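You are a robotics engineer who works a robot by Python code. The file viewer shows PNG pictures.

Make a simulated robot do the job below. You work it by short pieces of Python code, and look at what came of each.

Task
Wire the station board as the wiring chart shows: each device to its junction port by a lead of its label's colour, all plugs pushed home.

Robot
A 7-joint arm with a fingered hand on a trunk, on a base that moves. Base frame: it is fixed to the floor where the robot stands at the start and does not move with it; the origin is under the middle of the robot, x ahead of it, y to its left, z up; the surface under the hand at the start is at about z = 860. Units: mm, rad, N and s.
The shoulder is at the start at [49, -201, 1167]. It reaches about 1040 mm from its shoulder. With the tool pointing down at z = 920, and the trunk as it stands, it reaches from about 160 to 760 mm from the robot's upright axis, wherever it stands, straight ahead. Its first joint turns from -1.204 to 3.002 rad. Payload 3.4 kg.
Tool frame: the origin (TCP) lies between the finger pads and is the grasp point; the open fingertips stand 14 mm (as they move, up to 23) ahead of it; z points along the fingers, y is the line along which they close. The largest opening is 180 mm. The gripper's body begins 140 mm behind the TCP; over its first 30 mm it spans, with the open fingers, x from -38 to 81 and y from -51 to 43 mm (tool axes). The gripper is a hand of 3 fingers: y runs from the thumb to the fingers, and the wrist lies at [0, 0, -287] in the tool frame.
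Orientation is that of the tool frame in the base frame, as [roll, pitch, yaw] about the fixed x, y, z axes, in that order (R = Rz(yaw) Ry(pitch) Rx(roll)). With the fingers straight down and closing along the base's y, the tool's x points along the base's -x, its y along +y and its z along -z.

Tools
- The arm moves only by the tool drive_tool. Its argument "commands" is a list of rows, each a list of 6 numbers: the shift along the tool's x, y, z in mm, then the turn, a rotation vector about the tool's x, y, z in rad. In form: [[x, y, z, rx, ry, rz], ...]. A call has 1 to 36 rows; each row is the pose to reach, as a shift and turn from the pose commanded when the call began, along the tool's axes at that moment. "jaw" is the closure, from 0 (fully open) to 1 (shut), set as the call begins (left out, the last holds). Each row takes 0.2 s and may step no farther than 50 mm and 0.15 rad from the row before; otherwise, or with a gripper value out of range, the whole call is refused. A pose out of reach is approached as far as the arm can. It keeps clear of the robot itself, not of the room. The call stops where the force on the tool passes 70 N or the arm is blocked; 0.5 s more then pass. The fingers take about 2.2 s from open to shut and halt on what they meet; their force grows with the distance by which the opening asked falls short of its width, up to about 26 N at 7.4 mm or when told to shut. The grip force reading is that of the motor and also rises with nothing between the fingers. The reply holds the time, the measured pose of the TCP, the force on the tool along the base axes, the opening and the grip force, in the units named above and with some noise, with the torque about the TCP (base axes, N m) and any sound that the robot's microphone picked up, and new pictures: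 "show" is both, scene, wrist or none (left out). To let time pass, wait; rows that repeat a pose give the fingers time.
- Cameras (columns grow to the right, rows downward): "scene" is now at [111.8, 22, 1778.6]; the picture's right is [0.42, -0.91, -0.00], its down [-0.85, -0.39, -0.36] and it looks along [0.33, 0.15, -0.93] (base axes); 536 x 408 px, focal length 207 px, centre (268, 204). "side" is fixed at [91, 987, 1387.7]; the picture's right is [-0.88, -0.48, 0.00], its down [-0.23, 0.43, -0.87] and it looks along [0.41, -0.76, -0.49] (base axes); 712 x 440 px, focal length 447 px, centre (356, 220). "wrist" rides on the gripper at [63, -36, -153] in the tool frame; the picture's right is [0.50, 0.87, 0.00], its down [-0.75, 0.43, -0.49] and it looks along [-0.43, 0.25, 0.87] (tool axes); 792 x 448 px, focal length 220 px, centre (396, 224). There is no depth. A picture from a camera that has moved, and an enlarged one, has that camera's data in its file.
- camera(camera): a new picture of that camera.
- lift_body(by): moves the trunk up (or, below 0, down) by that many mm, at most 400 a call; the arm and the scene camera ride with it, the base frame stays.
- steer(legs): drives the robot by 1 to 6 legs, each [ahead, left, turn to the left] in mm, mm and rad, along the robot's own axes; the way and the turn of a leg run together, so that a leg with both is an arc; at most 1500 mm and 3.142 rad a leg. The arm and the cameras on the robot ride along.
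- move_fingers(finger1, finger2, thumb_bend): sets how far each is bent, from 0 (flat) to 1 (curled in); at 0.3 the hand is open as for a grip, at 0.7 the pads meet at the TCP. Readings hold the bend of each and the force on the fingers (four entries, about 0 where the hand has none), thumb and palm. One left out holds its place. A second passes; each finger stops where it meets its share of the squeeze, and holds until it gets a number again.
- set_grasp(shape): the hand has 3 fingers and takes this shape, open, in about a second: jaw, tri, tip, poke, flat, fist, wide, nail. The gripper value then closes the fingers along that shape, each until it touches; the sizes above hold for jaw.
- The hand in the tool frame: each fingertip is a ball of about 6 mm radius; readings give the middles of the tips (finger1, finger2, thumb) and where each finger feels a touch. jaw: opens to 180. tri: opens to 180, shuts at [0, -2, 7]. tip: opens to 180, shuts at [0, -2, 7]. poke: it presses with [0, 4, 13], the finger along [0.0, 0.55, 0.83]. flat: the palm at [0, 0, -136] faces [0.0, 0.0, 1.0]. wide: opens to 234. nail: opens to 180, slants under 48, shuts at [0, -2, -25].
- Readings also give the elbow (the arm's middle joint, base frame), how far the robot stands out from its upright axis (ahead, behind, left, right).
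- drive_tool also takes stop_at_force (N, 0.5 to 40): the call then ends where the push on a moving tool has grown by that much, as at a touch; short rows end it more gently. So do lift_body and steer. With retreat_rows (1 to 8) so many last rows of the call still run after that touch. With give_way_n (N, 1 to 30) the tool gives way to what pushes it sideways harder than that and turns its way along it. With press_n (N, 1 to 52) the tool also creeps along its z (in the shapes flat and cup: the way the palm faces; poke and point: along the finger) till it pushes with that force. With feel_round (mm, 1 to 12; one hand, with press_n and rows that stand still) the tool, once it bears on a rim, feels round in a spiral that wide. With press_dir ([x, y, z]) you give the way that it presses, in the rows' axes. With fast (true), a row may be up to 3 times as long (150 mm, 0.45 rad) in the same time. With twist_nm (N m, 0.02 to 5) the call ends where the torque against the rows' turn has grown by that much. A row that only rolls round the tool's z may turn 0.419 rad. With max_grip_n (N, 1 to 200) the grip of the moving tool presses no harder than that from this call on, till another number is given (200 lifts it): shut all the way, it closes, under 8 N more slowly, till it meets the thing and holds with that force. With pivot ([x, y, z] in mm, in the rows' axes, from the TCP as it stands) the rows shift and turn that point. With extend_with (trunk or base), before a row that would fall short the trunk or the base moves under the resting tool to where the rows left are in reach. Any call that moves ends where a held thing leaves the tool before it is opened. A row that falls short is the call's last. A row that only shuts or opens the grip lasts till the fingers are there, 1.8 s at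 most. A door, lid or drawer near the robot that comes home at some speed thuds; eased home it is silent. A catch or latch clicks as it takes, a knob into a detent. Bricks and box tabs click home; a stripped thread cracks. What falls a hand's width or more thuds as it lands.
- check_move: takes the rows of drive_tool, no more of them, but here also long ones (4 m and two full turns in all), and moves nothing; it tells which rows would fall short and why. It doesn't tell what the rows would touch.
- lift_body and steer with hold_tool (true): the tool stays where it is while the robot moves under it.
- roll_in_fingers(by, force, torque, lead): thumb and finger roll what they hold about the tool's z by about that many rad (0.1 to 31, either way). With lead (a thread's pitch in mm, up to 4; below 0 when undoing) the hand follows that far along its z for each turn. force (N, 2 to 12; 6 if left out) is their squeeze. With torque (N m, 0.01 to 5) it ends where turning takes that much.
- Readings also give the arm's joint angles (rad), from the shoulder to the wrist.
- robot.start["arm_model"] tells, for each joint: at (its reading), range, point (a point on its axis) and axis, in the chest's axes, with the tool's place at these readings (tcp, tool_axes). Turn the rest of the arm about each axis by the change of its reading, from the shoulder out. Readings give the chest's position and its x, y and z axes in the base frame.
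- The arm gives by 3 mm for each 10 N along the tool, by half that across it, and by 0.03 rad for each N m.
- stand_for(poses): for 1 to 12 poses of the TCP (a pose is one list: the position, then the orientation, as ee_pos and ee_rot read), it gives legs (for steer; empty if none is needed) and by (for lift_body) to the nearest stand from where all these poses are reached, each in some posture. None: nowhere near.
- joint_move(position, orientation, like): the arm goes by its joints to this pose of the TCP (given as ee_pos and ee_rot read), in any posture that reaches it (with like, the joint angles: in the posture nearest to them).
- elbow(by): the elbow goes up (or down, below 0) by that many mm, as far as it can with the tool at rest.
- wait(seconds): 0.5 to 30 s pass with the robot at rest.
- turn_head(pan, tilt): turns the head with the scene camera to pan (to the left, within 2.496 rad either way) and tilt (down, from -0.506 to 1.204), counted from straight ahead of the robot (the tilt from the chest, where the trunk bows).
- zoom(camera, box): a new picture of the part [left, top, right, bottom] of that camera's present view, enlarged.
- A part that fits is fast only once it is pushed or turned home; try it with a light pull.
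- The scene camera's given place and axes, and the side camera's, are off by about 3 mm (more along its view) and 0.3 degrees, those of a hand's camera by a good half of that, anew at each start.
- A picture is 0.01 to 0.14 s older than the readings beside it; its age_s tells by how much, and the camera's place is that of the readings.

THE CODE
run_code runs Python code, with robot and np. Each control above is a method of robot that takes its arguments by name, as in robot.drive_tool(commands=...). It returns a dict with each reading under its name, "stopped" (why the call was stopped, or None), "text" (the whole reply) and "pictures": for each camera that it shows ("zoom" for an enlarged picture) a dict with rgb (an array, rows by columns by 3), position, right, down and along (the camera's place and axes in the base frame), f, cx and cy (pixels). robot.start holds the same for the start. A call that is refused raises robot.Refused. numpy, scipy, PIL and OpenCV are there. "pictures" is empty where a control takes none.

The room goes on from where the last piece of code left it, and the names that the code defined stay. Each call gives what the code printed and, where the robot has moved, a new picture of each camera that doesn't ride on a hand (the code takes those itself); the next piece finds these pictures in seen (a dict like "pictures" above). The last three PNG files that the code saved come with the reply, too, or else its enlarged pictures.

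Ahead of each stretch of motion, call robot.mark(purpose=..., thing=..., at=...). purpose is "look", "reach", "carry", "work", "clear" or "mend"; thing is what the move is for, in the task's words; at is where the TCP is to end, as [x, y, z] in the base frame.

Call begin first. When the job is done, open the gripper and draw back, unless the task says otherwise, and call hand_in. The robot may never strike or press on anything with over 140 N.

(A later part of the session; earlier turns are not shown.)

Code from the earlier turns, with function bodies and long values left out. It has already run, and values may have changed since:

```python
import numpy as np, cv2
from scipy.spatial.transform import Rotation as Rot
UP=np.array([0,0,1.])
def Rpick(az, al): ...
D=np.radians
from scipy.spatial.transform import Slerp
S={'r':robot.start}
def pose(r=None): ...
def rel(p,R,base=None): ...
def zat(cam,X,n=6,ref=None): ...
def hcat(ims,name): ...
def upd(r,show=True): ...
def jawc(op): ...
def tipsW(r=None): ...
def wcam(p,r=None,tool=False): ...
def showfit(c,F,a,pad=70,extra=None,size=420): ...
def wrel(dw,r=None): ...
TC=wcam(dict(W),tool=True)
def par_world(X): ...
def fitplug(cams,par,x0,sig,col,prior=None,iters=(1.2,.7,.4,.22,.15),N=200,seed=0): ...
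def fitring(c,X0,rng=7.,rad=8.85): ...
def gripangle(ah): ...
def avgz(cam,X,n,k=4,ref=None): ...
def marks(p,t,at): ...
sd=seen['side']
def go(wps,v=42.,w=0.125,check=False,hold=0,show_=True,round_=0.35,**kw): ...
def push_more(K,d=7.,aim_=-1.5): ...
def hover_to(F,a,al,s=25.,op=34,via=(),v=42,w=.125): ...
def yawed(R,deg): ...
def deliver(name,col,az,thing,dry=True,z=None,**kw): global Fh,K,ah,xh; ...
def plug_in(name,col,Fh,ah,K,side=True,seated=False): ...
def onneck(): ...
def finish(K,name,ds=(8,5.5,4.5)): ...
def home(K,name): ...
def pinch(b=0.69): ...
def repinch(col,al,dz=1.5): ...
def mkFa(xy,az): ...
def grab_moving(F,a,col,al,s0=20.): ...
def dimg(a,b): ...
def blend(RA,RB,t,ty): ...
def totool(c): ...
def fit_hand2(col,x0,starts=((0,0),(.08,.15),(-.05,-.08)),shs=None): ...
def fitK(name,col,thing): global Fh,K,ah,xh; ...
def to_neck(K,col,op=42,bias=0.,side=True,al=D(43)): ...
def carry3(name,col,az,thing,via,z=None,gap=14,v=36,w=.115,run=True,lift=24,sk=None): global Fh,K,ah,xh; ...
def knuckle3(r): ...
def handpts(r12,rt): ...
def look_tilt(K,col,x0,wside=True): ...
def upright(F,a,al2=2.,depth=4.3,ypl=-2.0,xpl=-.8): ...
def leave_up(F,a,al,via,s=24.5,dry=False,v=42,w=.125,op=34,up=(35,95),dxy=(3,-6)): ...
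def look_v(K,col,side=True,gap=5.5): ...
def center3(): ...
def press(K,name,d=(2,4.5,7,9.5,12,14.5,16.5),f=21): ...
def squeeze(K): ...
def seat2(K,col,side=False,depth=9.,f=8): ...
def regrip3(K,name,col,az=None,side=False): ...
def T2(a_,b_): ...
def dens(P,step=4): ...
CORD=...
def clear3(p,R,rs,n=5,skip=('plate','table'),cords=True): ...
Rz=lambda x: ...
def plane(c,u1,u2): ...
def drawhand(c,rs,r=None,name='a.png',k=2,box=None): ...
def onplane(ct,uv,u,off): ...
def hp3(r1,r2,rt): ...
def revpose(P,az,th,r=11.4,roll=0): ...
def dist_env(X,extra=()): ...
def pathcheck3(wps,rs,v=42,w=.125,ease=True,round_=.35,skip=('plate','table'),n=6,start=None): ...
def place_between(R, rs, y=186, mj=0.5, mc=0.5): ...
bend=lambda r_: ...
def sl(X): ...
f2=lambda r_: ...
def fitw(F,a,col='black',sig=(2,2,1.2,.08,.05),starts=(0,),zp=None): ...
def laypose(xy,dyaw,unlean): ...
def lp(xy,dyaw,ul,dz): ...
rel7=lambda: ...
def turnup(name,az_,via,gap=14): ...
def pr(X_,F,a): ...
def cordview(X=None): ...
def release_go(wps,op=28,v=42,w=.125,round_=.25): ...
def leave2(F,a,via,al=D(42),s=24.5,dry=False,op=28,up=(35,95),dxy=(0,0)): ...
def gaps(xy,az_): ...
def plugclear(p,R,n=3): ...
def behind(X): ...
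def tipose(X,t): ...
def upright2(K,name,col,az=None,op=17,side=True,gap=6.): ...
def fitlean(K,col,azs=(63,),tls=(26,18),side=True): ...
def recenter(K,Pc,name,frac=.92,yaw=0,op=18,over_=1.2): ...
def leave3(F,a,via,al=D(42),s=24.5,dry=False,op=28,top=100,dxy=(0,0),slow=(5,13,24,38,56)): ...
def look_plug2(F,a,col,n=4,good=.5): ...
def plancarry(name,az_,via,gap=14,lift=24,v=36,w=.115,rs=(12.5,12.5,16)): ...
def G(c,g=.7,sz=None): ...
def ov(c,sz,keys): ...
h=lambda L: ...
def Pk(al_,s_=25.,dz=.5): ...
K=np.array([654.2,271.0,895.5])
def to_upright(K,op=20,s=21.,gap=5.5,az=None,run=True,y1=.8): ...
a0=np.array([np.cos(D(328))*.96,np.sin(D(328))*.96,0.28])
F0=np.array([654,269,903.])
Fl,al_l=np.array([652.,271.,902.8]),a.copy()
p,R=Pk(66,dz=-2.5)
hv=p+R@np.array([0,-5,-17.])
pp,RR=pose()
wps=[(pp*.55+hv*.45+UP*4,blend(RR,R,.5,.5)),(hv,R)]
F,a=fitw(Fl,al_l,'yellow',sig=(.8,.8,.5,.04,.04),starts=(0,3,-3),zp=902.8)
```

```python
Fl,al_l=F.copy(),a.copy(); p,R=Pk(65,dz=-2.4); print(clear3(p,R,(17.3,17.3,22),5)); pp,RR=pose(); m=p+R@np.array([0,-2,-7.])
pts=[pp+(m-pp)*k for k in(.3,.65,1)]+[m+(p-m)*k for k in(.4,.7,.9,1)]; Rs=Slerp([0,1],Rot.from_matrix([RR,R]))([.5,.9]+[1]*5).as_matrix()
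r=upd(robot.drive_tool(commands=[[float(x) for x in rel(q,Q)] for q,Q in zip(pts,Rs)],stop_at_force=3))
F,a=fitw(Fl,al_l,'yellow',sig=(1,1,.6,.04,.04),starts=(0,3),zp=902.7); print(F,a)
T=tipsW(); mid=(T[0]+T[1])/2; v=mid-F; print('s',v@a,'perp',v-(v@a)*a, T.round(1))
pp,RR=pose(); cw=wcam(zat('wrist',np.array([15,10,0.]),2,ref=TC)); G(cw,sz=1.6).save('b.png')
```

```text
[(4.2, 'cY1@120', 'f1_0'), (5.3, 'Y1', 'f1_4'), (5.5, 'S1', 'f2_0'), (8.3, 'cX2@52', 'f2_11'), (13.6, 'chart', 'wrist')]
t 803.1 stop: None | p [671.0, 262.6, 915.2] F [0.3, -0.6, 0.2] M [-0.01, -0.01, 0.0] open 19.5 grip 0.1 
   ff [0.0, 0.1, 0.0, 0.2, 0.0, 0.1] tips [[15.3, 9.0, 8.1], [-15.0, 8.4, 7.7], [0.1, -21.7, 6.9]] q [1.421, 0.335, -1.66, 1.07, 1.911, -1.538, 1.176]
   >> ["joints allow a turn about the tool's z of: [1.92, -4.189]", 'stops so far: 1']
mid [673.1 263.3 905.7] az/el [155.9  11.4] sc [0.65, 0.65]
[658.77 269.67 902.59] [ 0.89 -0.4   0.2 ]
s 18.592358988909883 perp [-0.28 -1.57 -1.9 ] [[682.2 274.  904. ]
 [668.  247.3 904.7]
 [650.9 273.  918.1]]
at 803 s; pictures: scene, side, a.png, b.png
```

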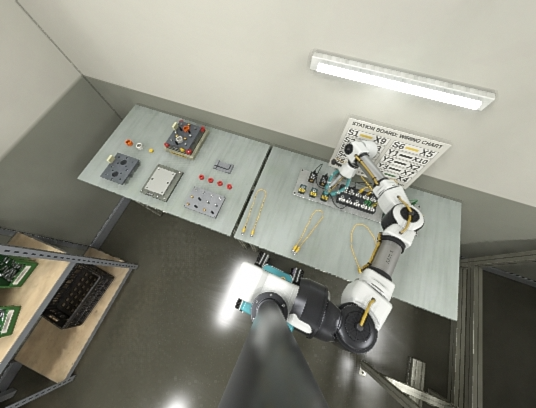

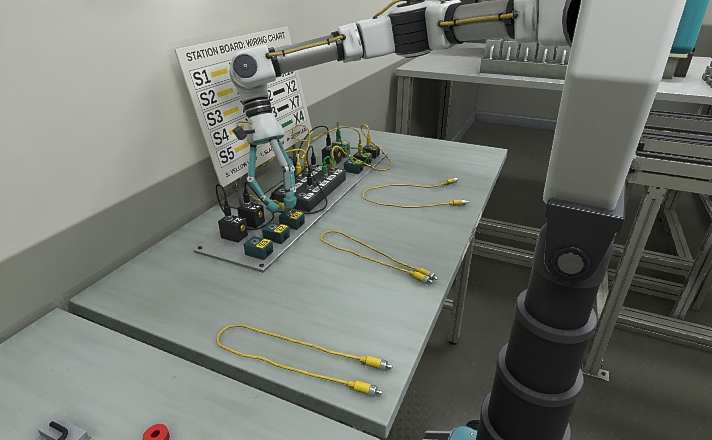

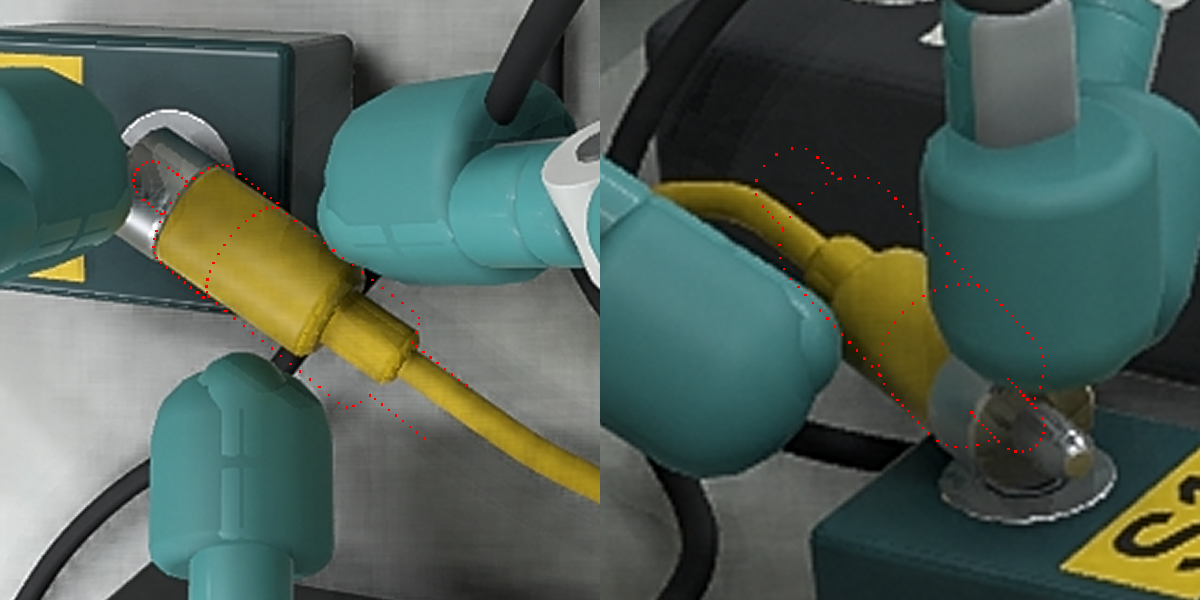

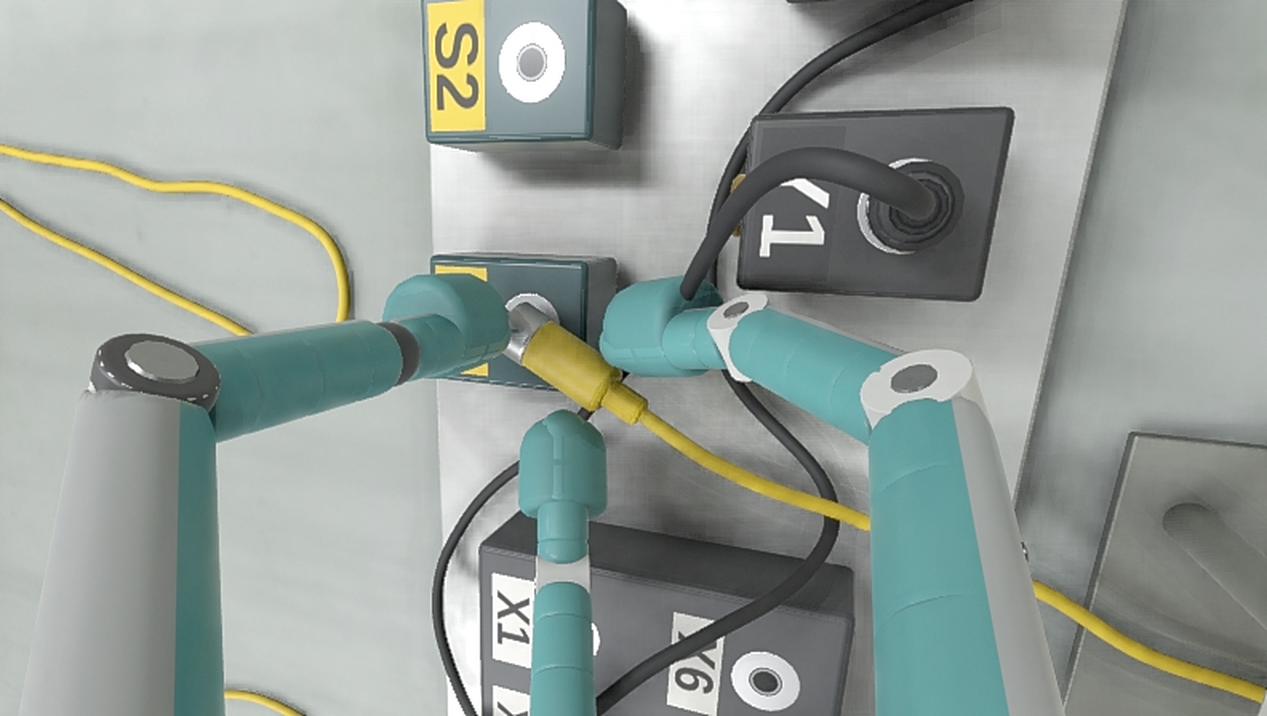

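```python
a0=np.array([np.cos(D(337)),np.sin(D(337)),0.02]); F0=np.array([651.5,271.5,903.])
F,a=fitw(F0,a0,'yellow',sig=(.6,.6,.4,.03,.04),starts=(0,3,-3),zp=903.); print(F,a)
T=tipsW(); mid=(T[0]+T[1])/2; v=mid-F; print('s',v@a,'perp',v-(v@a)*a, T.round(1))
```

```text
mid [665.5 266.8 903.9] az/el [156.6   3. ] sc [0.84, 0.7, 0.69]
[650.82 273.15 903.11] [ 0.92 -0.4   0.05]
s 27.293441635483916 perp [-0.72 -1.68 -0.15] [[682.2 274.  904. ]
 [668.  247.3 904.7]
 [650.9 273.  918.1]]
at 803 s; pictures: a.png
```

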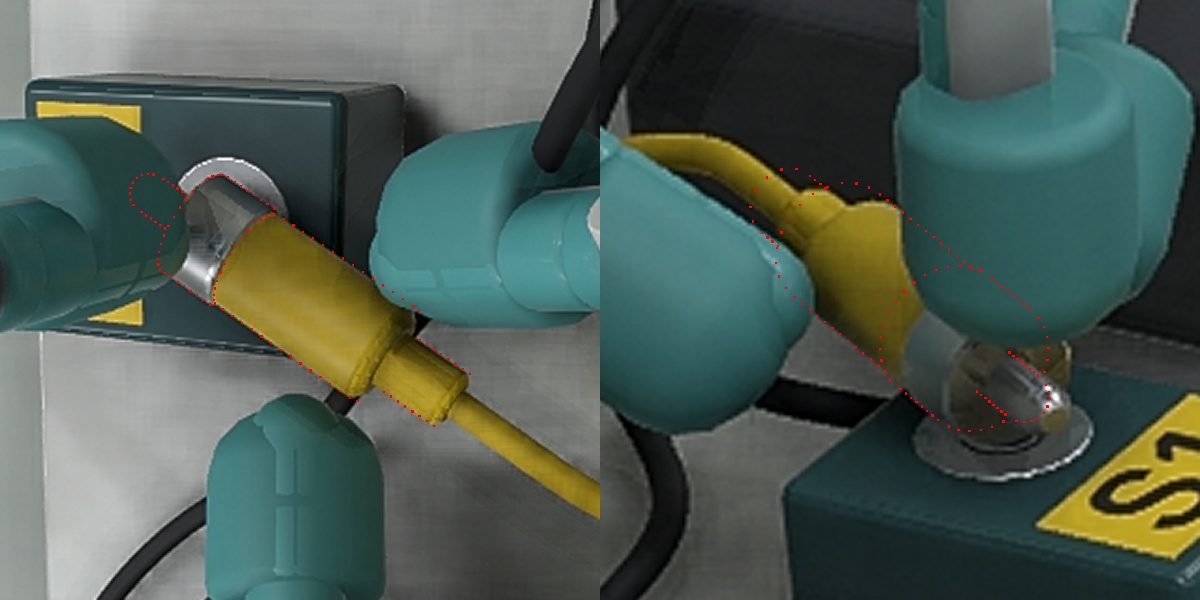

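```python
def Pk2(F,a,alw,roll,s_=25.5,dn=1.5):
    R=Rpick(np.arctan2(-a[1],-a[0]),D(alw)); R=Rot.from_rotvec(a*D(roll)).as_matrix()@R
    n=np.cross(R[:,0],a); n/=np.linalg.norm(n); n*=-np.sign(n[2])
    return F+s_*a+n*dn-R@np.array([0,6.3,8.7]),R
for el_ in (0,8):
  a_=np.array([np.cos(D(336.6))*np.cos(D(el_)),np.sin(D(336.6))*np.cos(D(el_)),np.sin(D(el_))])
  for roll,alw in ((0,63),(10,60),(15,58),(20,56),(25,54)):
    p,R=Pk2(F,a_,alw,roll); print(el_,roll,alw,(-R[:,2]).round(2),clear3(p,R,(16.5,16.5,22),6))
```

```text
0 0 63 [ 0.42 -0.18  0.89] [(-0.9, 'chart', 'wrist'), (0.6, 'Y1', 'f1_4'), (2.1, 'S1', 'f2_0'), (4.5, 'cY1@144', 'f2_0'), (6.4, 'cX2@60', 'f2_11'), (8.8, 'plugY1', 'f1_11')]
0 10 60 [ 0.4  -0.34  0.85] [(-6.1, 'cX2@56', 'f2_12'), (-0.4, 'S1', 'f2_0'), (4.1, 'cY1@144', 'f2_0'), (4.9, 'chart', 'wrist'), (5.7, 'Y1', 'f1_4'), (8.9, 'J', 'f2_5')]
0 15 58 [ 0.4  -0.41  0.82] [(-6.4, 'cX2@60', 'f2_12'), (-1.6, 'S1', 'f2_0'), (3.5, 'cY1@116', 'f1_0'), (4.3, 'chart', 'wrist'), (4.6, 'J', 'f2_5'), (7.6, 'Y1', 'f1_3')]
0 20 56 [ 0.4  -0.48  0.78] [(-2.8, 'S1', 'f2_0'), (0.8, 'J', 'f2_5'), (0.8, 'cX2@64', 'f2_12'), (2.6, 'cY1@116', 'f1_0'), (2.9, 'chart', 'wrist'), (9.4, 'Y1', 'f1_3')]
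0 25 54 [ 0.4  -0.55  0.73] [(-3.8, 'S1', 'f2_0'), (-2.7, 'J', 'f2_6'), (0.5, 'chart', 'wrist'), (1.7, 'cY1@116', 'f1_0'), (6.6, 'cX2@60', 'f2_14'), (11.2, 'Y1', 'f1_3')]
8 0 63 [ 0.42 -0.18  0.89] [(-0.2, 'chart', 'wrist'), (3.5, 'cY1@116', 'f1_0'), (3.8, 'Y1', 'f1_4'), (5.4, 'S1', 'f2_0'), (8.6, 'cX2@60', 'f2_10'), (9.5, 'plugY1', 'f1_11')]
8 10 60 [ 0.41 -0.32  0.85] [(-4.0, 'cX2@60', 'f2_11'), (1.5, 'cY1@116', 'f1_0'), (2.9, 'S1', 'f2_0'), (3.5, 'chart', 'wrist'), (7.9, 'Y1', 'f1_3'), (12.4, 'J', 'f2_5')]
8 15 58 [ 0.41 -0.39  0.82] [(-8.2, 'cX2@64', 'f2_11'), (0.6, 'cY1@116', 'f1_0'), (1.6, 'S1', 'f2_0'), (1.6, 'chart', 'wrist'), (8.2, 'J', 'f2_5'), (9.6, 'Y1', 'f1_3')]
8 20 56 [ 0.42 -0.46  0.78] [(-3.0, 'cX2@68', 'f2_11'), (-1.4, 'chart', 'wrist'), (-0.3, 'cY1@116', 'f1_0'), (0.4, 'S1', 'f2_0'), (4.3, 'J', 'f2_5'), (11.4, 'Y1', 'f1_3')]
8 25 54 [ 0.43 -0.52  0.74] [(-5.5, 'chart', 'wrist'), (-1.1, 'cY1@116', 'f1_0'), (-0.8, 'S1', 'f2_0'), (1.2, 'J', 'f2_5'), (2.6, 'cX2@72', 'f2_11'), (13.2, 'Y1', 'f1_3')]
at 803 s; pictures: none, as the robot has not moved
```

```python
pp,RR=pose(); M=F+20*a
cw=wcam(avgz('wrist',RR.T@(M-pp),3,k=2,ref=TC)); cs=zat('side',M,6,ref=sd); cs['shift']=5
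res=[]
for el_ in (-5,-2,1,4):
    pr=lambda X_,F,a: .02*((X_[:,5:]-np.array([-1.25,-1.35]))**2).sum(1)+.02*(F[:,2]-902.6)**2
    a_=np.array([np.cos(D(336.6))*np.cos(D(el_)),np.sin(D(336.6))*np.cos(D(el_)),np.sin(D(el_))]); M_=np.array([650.3,272.,902.5])+16*a_
    o=fitplug([cw,cs],par_world,[*M_,D(156.6),D(el_),-1.25,-1.35],(.6,.6,.5,.02,.03,.4,.4),'yellow',prior=pr,N=260,seed=el_+9,iters=(.5,.35,.25,.2)); res.append(o); print(o[1].round(1),np.degrees(o[0][3:5]).round(1),o[0][5:].round(1),round(o[3],3))
x,F,a,sc=max(res,key=lambda o:o[3])
hcat([showfit(cw,F,a,size=600,pad=120),showfit(cs,F+x[5]*cs['right']+x[6]*cs['down'],a,size=600,pad=80)],'a.png')
T=tipsW(); mid=(T[0]+T[1])/2; v=mid-F; print('s',v@a,'perp',v-(v@a)*a)
```

```text
[650.2 273.2 902.6] [155.7   1.4] [-1.3 -1.3] 0.9
[650.2 273.2 902.6] [155.7   1.4] [-1.3 -1.3] 0.9
[650.2 273.2 902.6] [155.7   1.4] [-1.3 -1.3] 0.9
[650.2 273.2 902.6] [155.7   1.4] [-1.3 -1.3] 0.9
s 27.89836709727774 perp [-0.54 -1.13  1.11]
at 803 s; pictures: a.png
```

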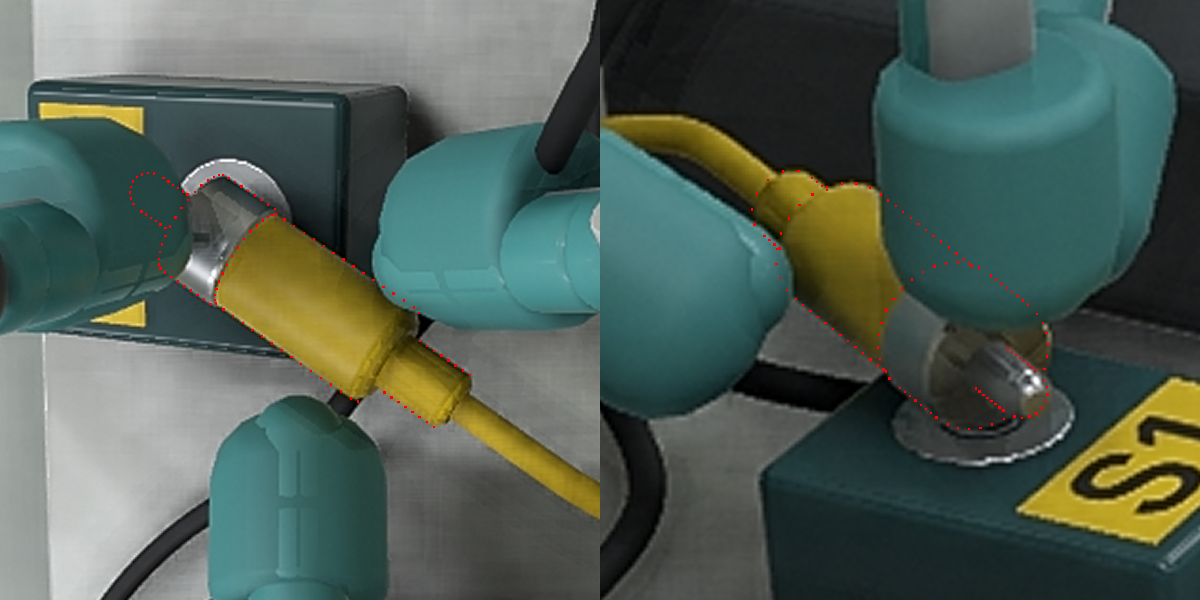

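```python
Fl,al_l=F.copy(),a.copy()
r=upd(robot.move_fingers(thumb_bend=bend(26)))
d=np.array([.54,1.13,-4.3])+1.3*a
r=upd(robot.drive_tool(commands=[wrel(d*k) for k in (.4,.8,1)],stop_at_force=3))
def refit(F,a,zp=None,shs=(-1.25,-1.35),sig=(.6,.6,.5,.02,.04),col='yellow',dels=(0,-4,4)):
    pp,RR=pose(); M=F+20*a; cw=wcam(avgz('wrist',RR.T@(M-pp),3,k=2,ref=TC)); cs=zat('side',M,6,ref=sd); cs['shift']=5; res=[]
    pr=lambda X_,F,a: .02*((X_[:,5:]-np.array(shs))**2).sum(1)+(0 if zp is None else .02*(F[:,2]-zp)**2)
    for i,de in enumerate(dels):
        res.append(fitplug([cw,cs],par_world,[*(F+16*a),np.arctan2(-a[1],-a[0]),np.arcsin(a[2])+D(de),*shs],(*sig,.4,.4),col,prior=pr,N=260,seed=i,iters=(.6,.4,.25,.2)))
    x,F,a,sc=max(res,key=lambda o:o[3]); print(F.round(1),np.degrees(x[3:5]).round(1),x[5:].round(1),[round(o[3],2) for o in res])
    hcat([showfit(cw,F,a,size=600,pad=120),showfit(cs,F+x[5]*cs['right']+x[6]*cs['down'],a,size=600,pad=80)],'a.png')
    T=tipsW(); mid=(T[0]+T[1])/2; v=mid-F; print('s %.1f'%(v@a),'perp',(v-(v@a)*a).round(1)); return F,a
F,a=refit(F,a,zp=902.6)
```

```text
t 804.4 stop: None | p [671.2, 262.2, 915.1] F [0.2, -0.2, 0.1] M [0.02, 0.0, 0.0] open 23.3 grip 0.1 
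   ff [0.1, 0.0, 0.0, 0.1, 0.1, 0.1] tips [[15.3, 9.0, 8.1], [-15.0, 8.4, 7.7], [-0.3, -26.3, 6.9]] q [1.421, 0.335, -1.658, 1.068, 1.911, -1.538, 1.175]
   >> ['mean force: [0.16, -0.05, 0.19]', 'stops so far: 1']
t 805.4 stop: None | p [672.0, 262.1, 913.3] F [-0.8, 0.4, 0.1] M [0.0, -0.02, -0.01] open 23.3 grip 0.0 
   ff [0.0, 0.0, 0.1, 0.0, 0.1, 0.1] tips [[15.3, 9.0, 8.1], [-15.0, 8.4, 7.7], [-0.3, -26.3, 6.9]] q [1.415, 0.328, -1.658, 1.056, 1.908, -1.538, 1.169]
   >> ["joints allow a turn about the tool's z of: [1.92, -4.189]", 'stops so far: 1']
[649.8 272.6 902.5] [156.3   1.1] [-1.8 -0.8] [0.87, 0.89, 0.89]
s 29.1 perp [-0.3 -0.8 -0.6]
at 805 s; pictures: scene, side, a.png
```

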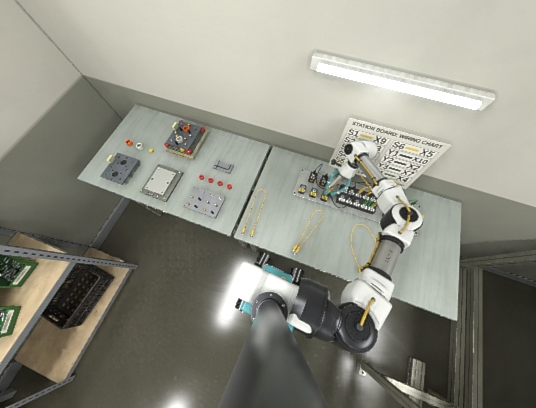

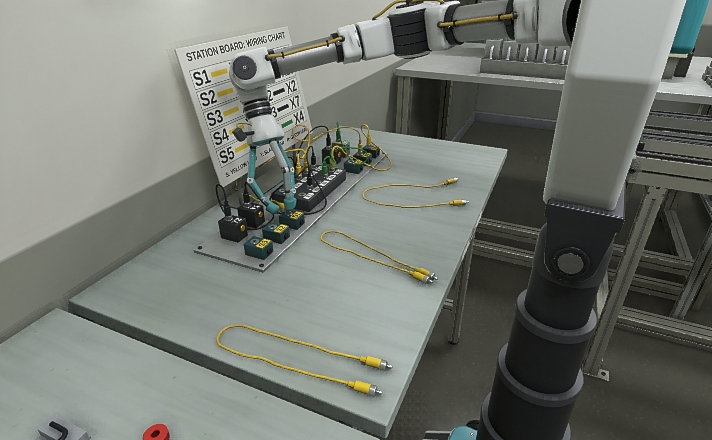

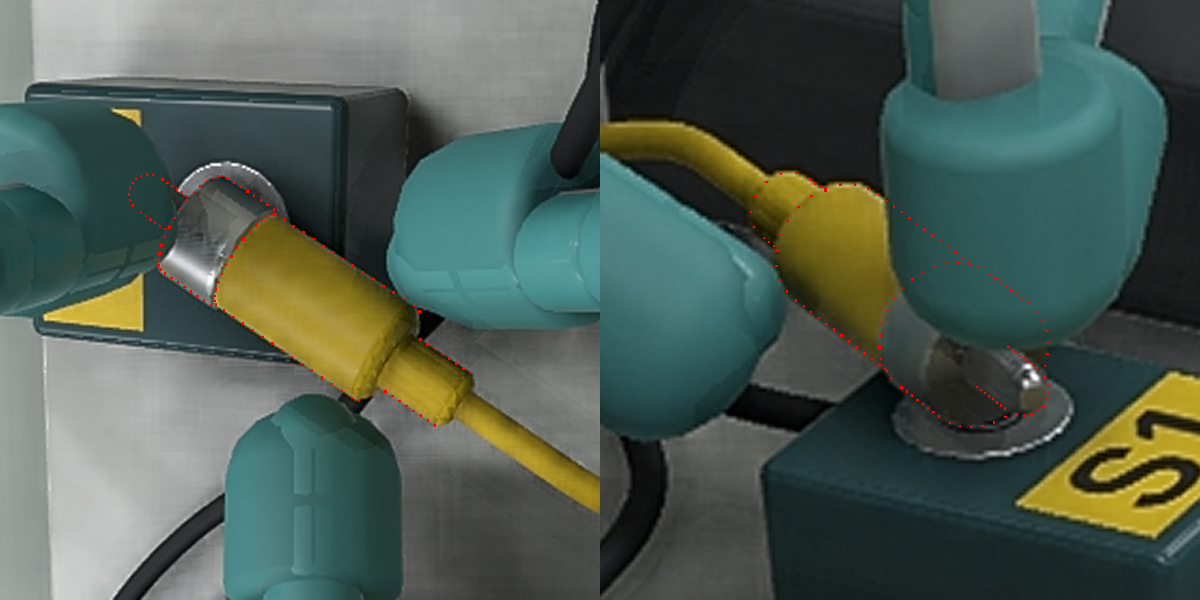

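```python
d=np.array([.3,.7,-2.9])
r=upd(robot.drive_tool(commands=[wrel(d*k) for k in (.6,1)]))
F,a=refit(F,a,zp=902.6)
```

```text
t 806.3 stop: None | p [672.5, 262.7, 909.4] F [-0.5, -0.3, 3.4] M [0.03, 0.01, 0.01] open 24.3 grip 1.2 
   ff [0.0, 0.0, 0.1, 0.1, 1.5, 0.0] tips [[15.3, 9.0, 8.1], [-15.0, 8.4, 7.7], [0.1, -27.6, 6.1]] q [1.41, 0.323, -1.658, 1.044, 1.906, -1.536, 1.162]
   >> ['touch: [-, -, [-0.5, -23.0, 10.3]]', "joints allow a turn about the tool's z of: [1.92, -4.189]", 'stops so far: 1']
[650.2 273.7 902.3] [156.2   4.9] [-1.3 -1. ] [0.88, 0.88, 0.88]
s 29.0 perp [ 0.  -1.3 -6.2]
at 806 s; pictures: scene, side, a.png
```

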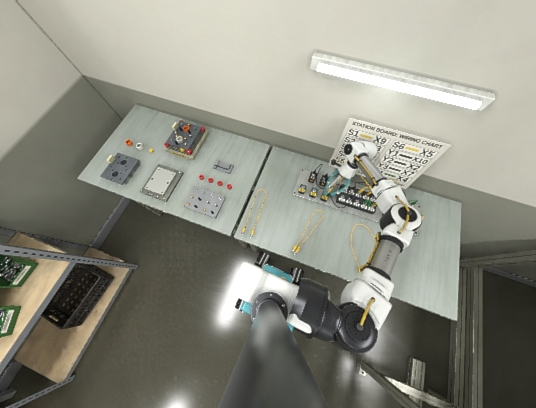

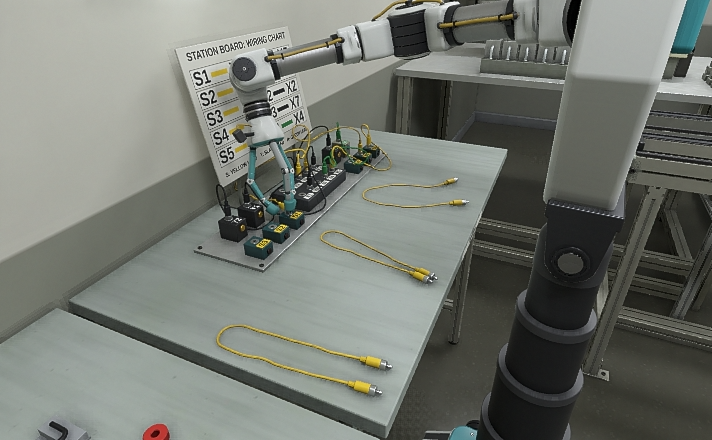

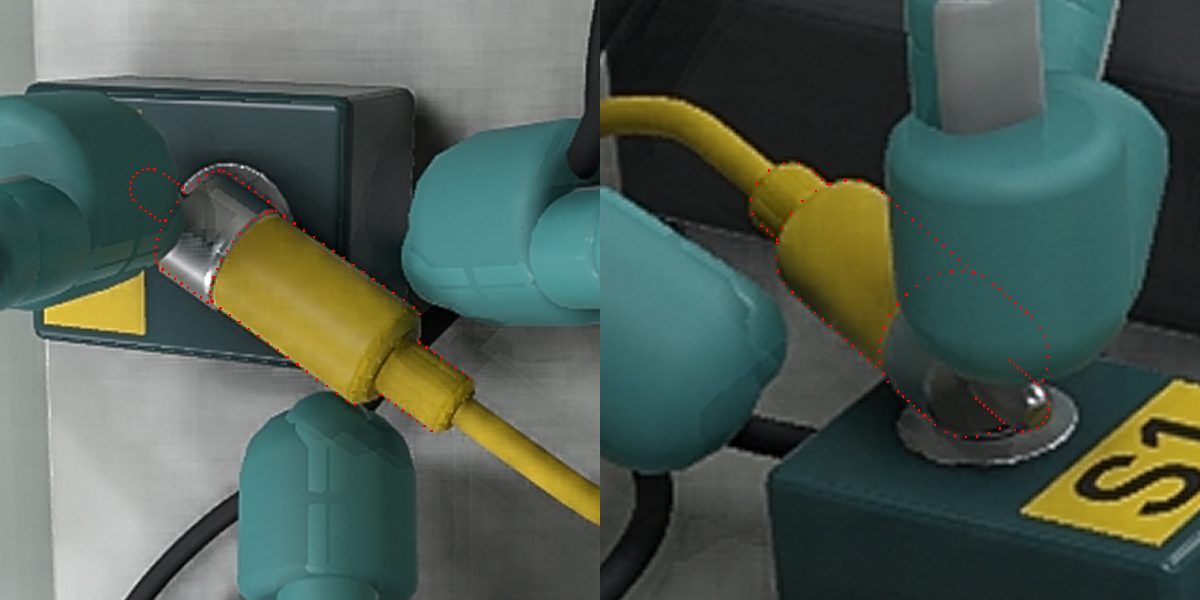

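```python
r=upd(robot.move_fingers(finger1=bend(9.8),finger2=bend(9.8)))
F,a=refit(F,a,zp=902.4,dels=(0,5,10))
pp,RR=pose(); print(RR.T@(F-pp),RR.T@a, gripangle(RR.T@a))
```

```text
t 807.8 stop: None | p [673.9, 263.9, 908.1] F [-0.7, -2.6, 2.5] M [-0.04, 0.02, 0.01] open 16.3 grip 3.0 
   ff [0.7, 4.4, 0.1, 0.0, 1.7, 0.0] tips [[4.0, 4.1, 5.7], [-9.3, 4.1, 6.2], [0.0, -27.6, 8.0]] q [1.41, 0.321, -1.658, 1.044, 1.906, -1.538, 1.164]
   >> ['mean force: [-0.45, -1.04, 2.75]', 'touch: [[0.8, 0.7, 4.2], [-6.9, 6.4, 12.6], [-0.3, -23.2, 10.8]]', 'stops so far: 1']
[648.6 273.4 902.3] [155.1  -0.3] [-1.4 -1.2] [0.66, 0.66, 0.66]
s 28.1 perp [-0.3 -0.6 -1.2]
[ -3.14 -21.9   16.65] [ 0.04  0.91 -0.42] (35.5, 13.3)
at 808 s; pictures: scene, side, a.png
```

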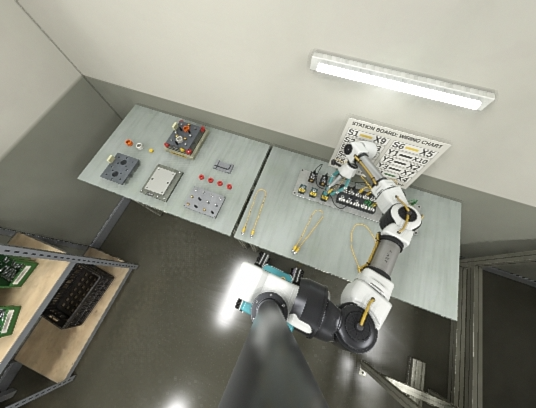

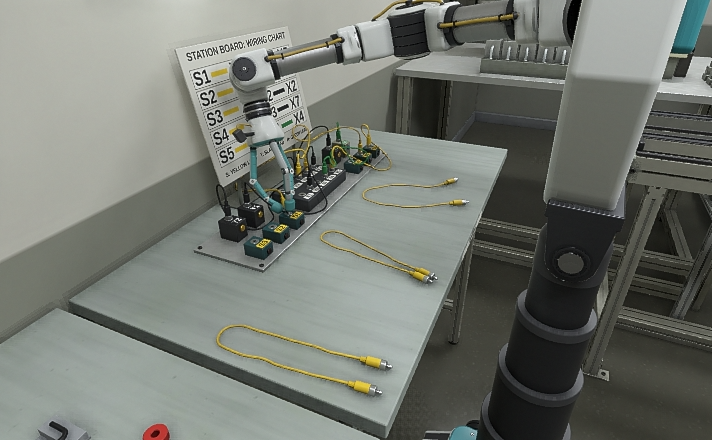

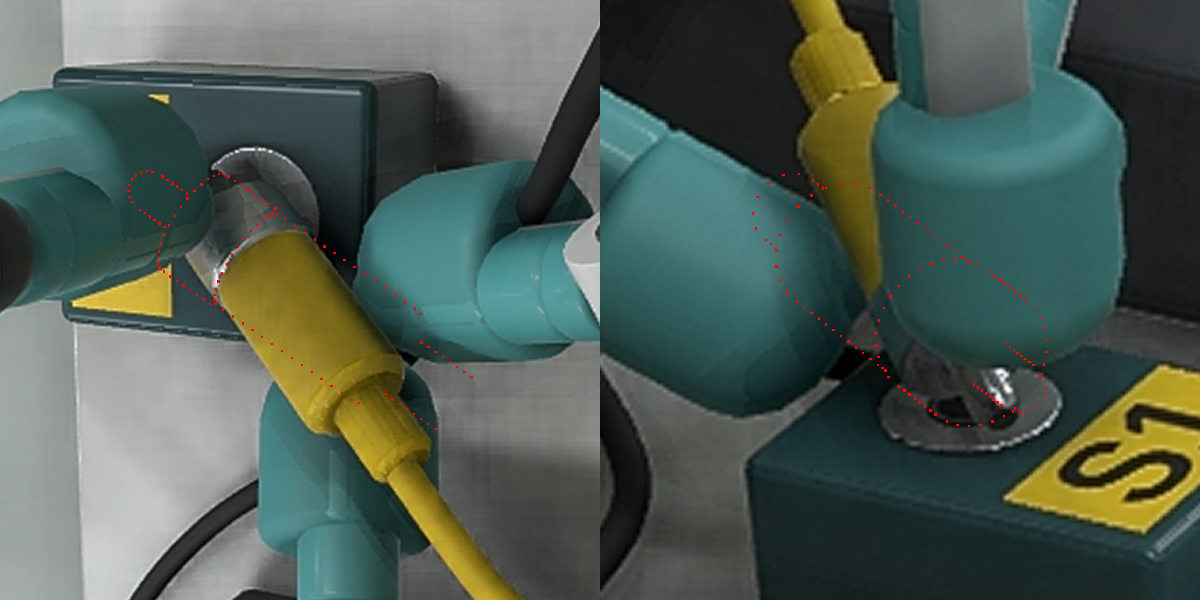

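```python
a0=np.array([np.cos(D(328))*np.cos(D(24)),np.sin(D(328))*np.cos(D(24)),np.sin(D(24))])
F,a=refit(np.array([654.,270,902.]),a0,zp=902.,sig=(1,1,.6,.05,.06),dels=(0,-6,6))
pp,RR=pose(); print(RR.T@(F-pp),RR.T@a, gripangle(RR.T@a)); print('tip',F-9.5*a,tipsW().round(1))
ck=wcam(avgz('wrist',RR.T@(K-pp),6,k=2,ref=TC)); K1,s1=fitring(ck,K,5); print(K1,s1)
```

```text
[658.8 269.4 901.8] [138.2  17.3] [-1.3 -1.2] [0.72, 0.72, 0.7]
s 15.7 perp [ 3.7  1.6 -5.5]
[ -2.   -11.76  12.43] [-0.24  0.71 -0.66] (26.9, 13.3)
tip [652.08 275.45 898.98] [[676.9 266.9 901.2]
 [670.6 255.1 900.8]
 [648.7 276.9 912.5]]
[654.5 273.9 895.5] 0.5059136152267456
at 808 s; pictures: a.png
```

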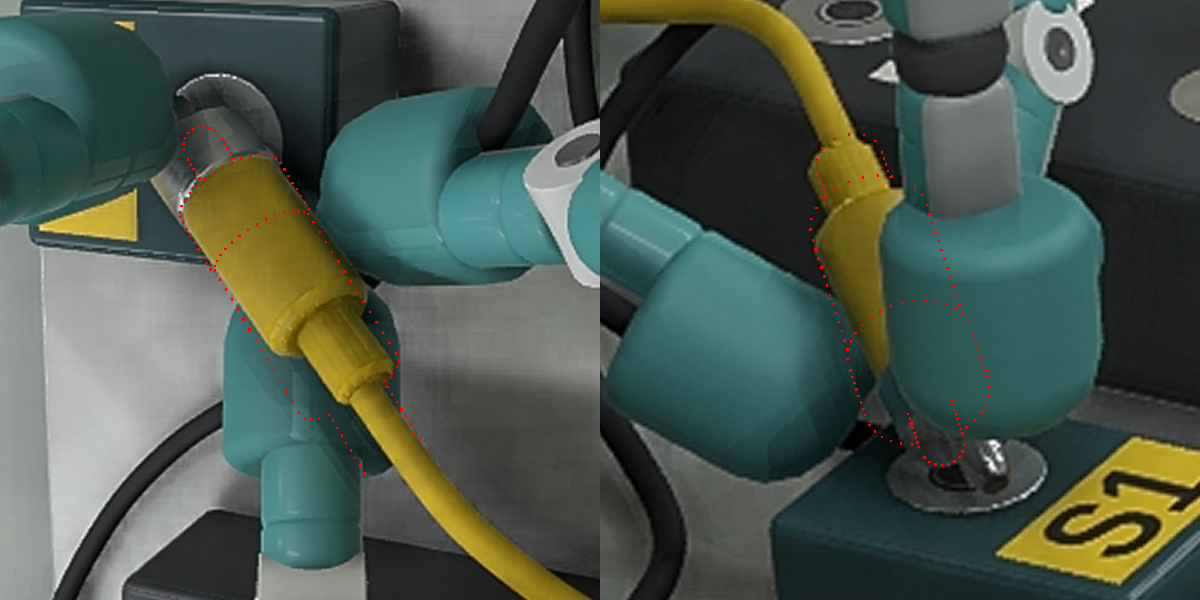

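```python
a0=np.array([np.cos(D(322))*np.cos(D(22)),np.sin(D(322))*np.cos(D(22)),np.sin(D(22))])
F,a=refit(np.array([652.5,273.5,902.]),a0,zp=902.,sig=(.5,.5,.4,.04,.05),dels=(0,-4,4))
pp,RR=pose(); print(RR.T@(F-pp),RR.T@a, gripangle(RR.T@a)); print('tip',F-9.5*a,tipsW().round(1))
for T in tipsW(): v=T-F; print('s %.1f dist %.1f'%(v@a,np.linalg.norm(v-(v@a)*a)),(v-(v@a)*a).round(1))
```

```text
[652.  272.9 901.8] [146.3  23.4] [-0.6 -1.5] [0.73, 0.73, 0.73]
s 22.3 perp [ 4.7 -0.5 -9.7]
[ -2.06 -18.69  15.67] [-0.1   0.66 -0.75] (23.4, 13.3)
tip [644.76 277.69 898.03] [[676.9 266.9 901.2]
 [670.6 255.1 900.8]
 [648.7 276.9 912.5]]
s 21.8 dist 13.4 [ 8.2  5.1 -9.3]
s 22.8 dist 11.9 [  1.2  -6.1 -10.1]
s -0.4 dist 11.9 [-3.1  3.9 10.9]
at 808 s; pictures: a.png
```

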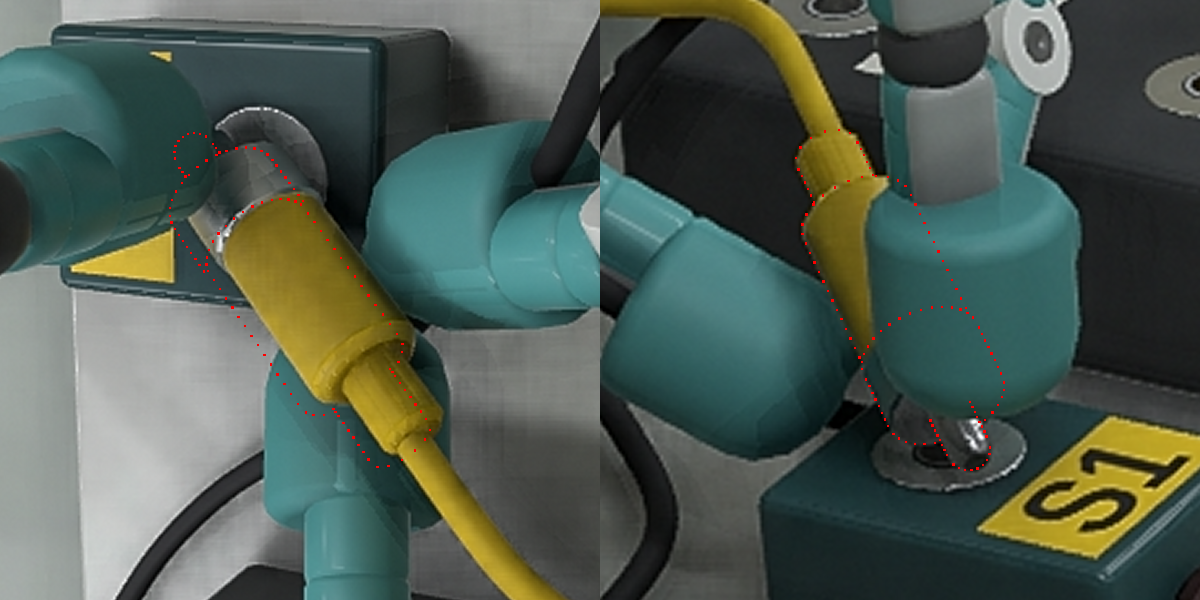

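```python
a0=np.array([np.cos(D(326))*np.cos(D(24)),np.sin(D(326))*np.cos(D(24)),np.sin(D(24))])
F,a=refit(np.array([653.3,274.8,902.]),a0,zp=902.,shs=(0,-1.5),sig=(.4,.4,.4,.03,.04),dels=(0,-4,4))
pp,RR=pose(); print(RR.T@(F-pp),RR.T@a, gripangle(RR.T@a)); print('tip',F-9.5*a,tipsW().round(1))
for T in tipsW(): v=T-F; print('s %.1f dist %.1f'%(v@a,np.linalg.norm(v-(v@a)*a)),(v-(v@a)*a).round(1))
```

```text
[653.7 273.8 901.4] [146.6  23.7] [ 1.2 -1.7] [0.78, 0.74, 0.73]
s 21.6 perp [ 3.5 -1.9 -9.1]
[ -0.47 -17.49  15.6 ] [-0.1   0.66 -0.75] (23.2, 13.3)
tip [646.47 278.54 897.55] [[676.9 266.9 901.2]
 [670.6 255.1 900.8]
 [648.7 276.9 912.5]]
s 21.1 dist 11.7 [ 7.   3.7 -8.7]
s 22.0 dist 12.1 [ 0.  -7.5 -9.5]
s -1.0 dist 12.6 [-4.3  2.7 11.6]
at 808 s; pictures: a.png
```

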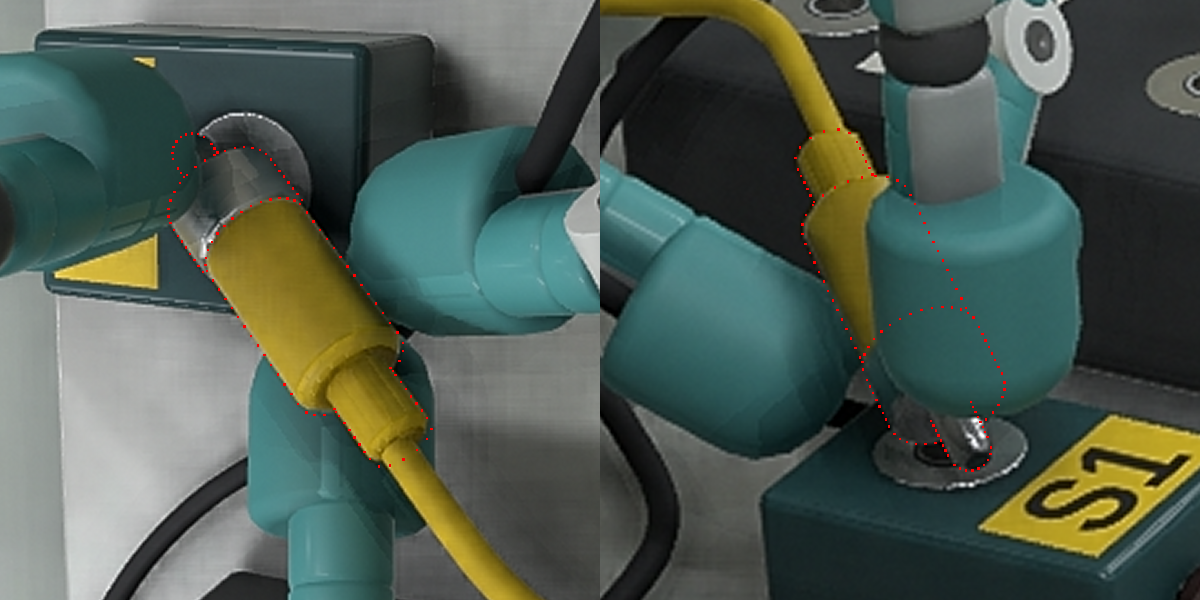

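```python
print(S['r']['bend'])
marks('mend','stand the yellow plug up on S1',pose()[0]+UP*20)
r=upd(robot.drive_tool(commands=[wrel(UP*k) for k in (1.5,3.5,5.5,7.5,9)])); print(r['bend'])
def guess(el,az,T=None):
    a_=-np.array([np.cos(D(az))*np.cos(D(el)),np.sin(D(az))*np.cos(D(el)),-np.sin(D(el))]); T=tipsW(); V=(T[0]+T[1])/2
    n=UP-a_[2]*a_; n/=np.linalg.norm(n); sp=np.linalg.norm(T[0]-T[1]); g=np.sqrt(max(12.3**2-sp**2/4,0)); return V+g*n,a_
F0,a0=guess(34,150); 
F,a=refit(F0-21.5*a0,a0,shs=(1,-1.7),sig=(.7,.7,.7,.04,.06),dels=(0,-7,7))
pp,RR=pose(); print(RR.T@(F-pp),RR.T@a); print('tip',F-9.5*a,tipsW().round(1))
for T in tipsW(): v=T-F; print('s %.1f dist %.1f'%(v@a,np.linalg.norm(v-(v@a)*a)),(v-(v@a)*a).round(1))
```

```text
[0.7, 0.68, 0.62]
t 808.6 stop: stopped in row 2: the held thing left the tool; the commanded pose is now the measured one | p [673.5, 263.9, 908.4] F [0.1, -1.2, 1.8] M [0.01, 0.02, 0.04] open 19.4 grip 1.9 
   ff [0.3, 2.4, 0.0, 0.1, 0.8, 0.0] tips [[10.8, 5.4, 8.2], [-9.3, 4.1, 6.2], [0.1, -26.7, 7.6]] q [1.41, 0.325, -1.658, 1.049, 1.904, -1.538, 1.166]
   >> ['touch: [-, [-7.3, 6.0, 13.2], [0.1, -23.1, 11.3]]', "joints allow a turn about the tool's z of: [1.92, -4.189]", 'stops so far: 1', 'stopped in row 2: the held thing left the tool; the commanded pose is now the measured one']
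[0.67, 0.68, 0.61]
[655.8 268.3 892.1] [167.8  37.4] [ 1.7 -2.3] [0.75, 0.75, 0.82]
s 20.3 perp [ 3.4 -1.  -4.6]
[-4.13 -9.19 22.23] [ 0.21  0.44 -0.87]
tip [648.47 269.93 886.37] [[679.7 272.8 898.7]
 [670.2 255.1 901.1]
 [649.2 276.5 912.8]]
s 21.7 dist 12.6 [ 7.   8.1 -6.7]
s 18.8 dist 10.4 [ -0.2 -10.1  -2.5]
s 6.0 dist 22.4 [-11.3   9.2  17. ]
at 809 s; pictures: scene, side, a.png
```

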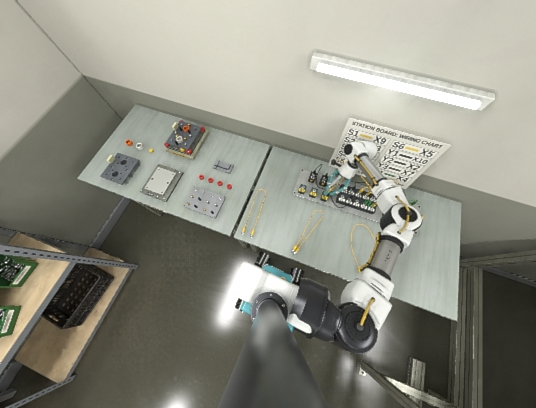

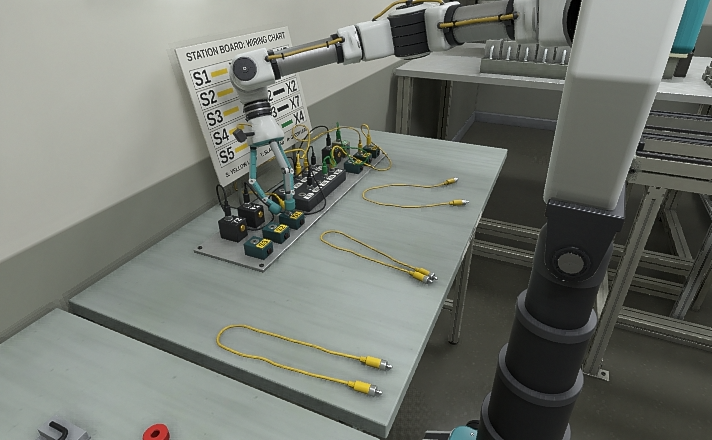

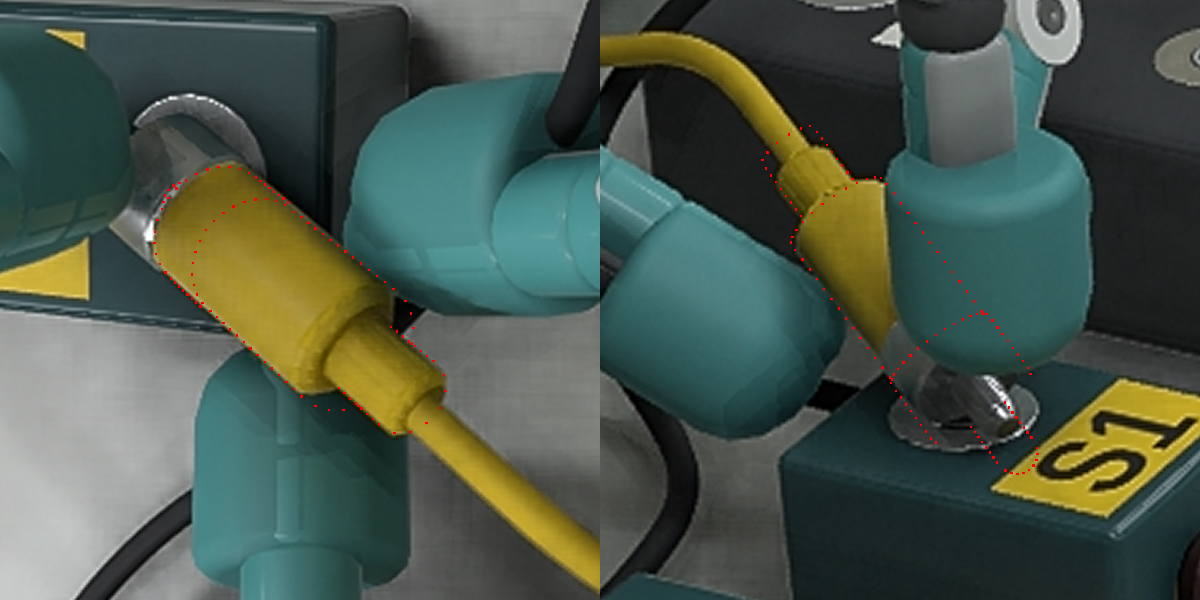

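```python
def dirof(el,az): return -np.array([np.cos(D(az))*np.cos(D(el)),np.sin(D(az))*np.cos(D(el)),-np.sin(D(el))])
def rep(F,a):
    pp,RR=pose(); ah_=RR.T@a; print('in hand',(RR.T@(F-pp)).round(1),'al %.1f yaw %.1f'%(np.degrees(np.arctan2(ah_[1],-ah_[2])),np.degrees(np.arcsin(ah_[0]))),'tip',(F-9.5*a).round(1))
    for T in tipsW(): v=T-F; print('  s %.1f dist %.1f'%(v@a,np.linalg.norm(v-(v@a)*a)),(v-(v@a)*a).round(1),T.round(1))
F,a=refit(np.array([652.3,274.3,901.7]),dirof(16,155),zp=901.7,shs=(.5,-1.7),sig=(.4,.4,.4,.03,.04),dels=(0,-4,4)); rep(F,a)
```

```text
[651.6 275.9 901.4] [154.3  15.4] [ 1.3 -2. ] [0.8, 0.8, 0.81]
s 24.8 perp [ 1.8 -1.5 -8.1]
in hand [  0.6 -19.7  16.9] al 49.6 yaw 1.5 tip [643.4 279.9 898.9]
  s 25.0 dist 13.6 [ 6.4  7.4 -9.4] [679.7 272.8 898.7]
  s 24.7 dist 12.8 [ -2.9 -10.4  -6.9] [670.2 255.1 901.1]
  s 0.6 dist 11.6 [-3.   0.9 11.2] [649.2 276.5 912.8]
at 809 s; pictures: a.png
```

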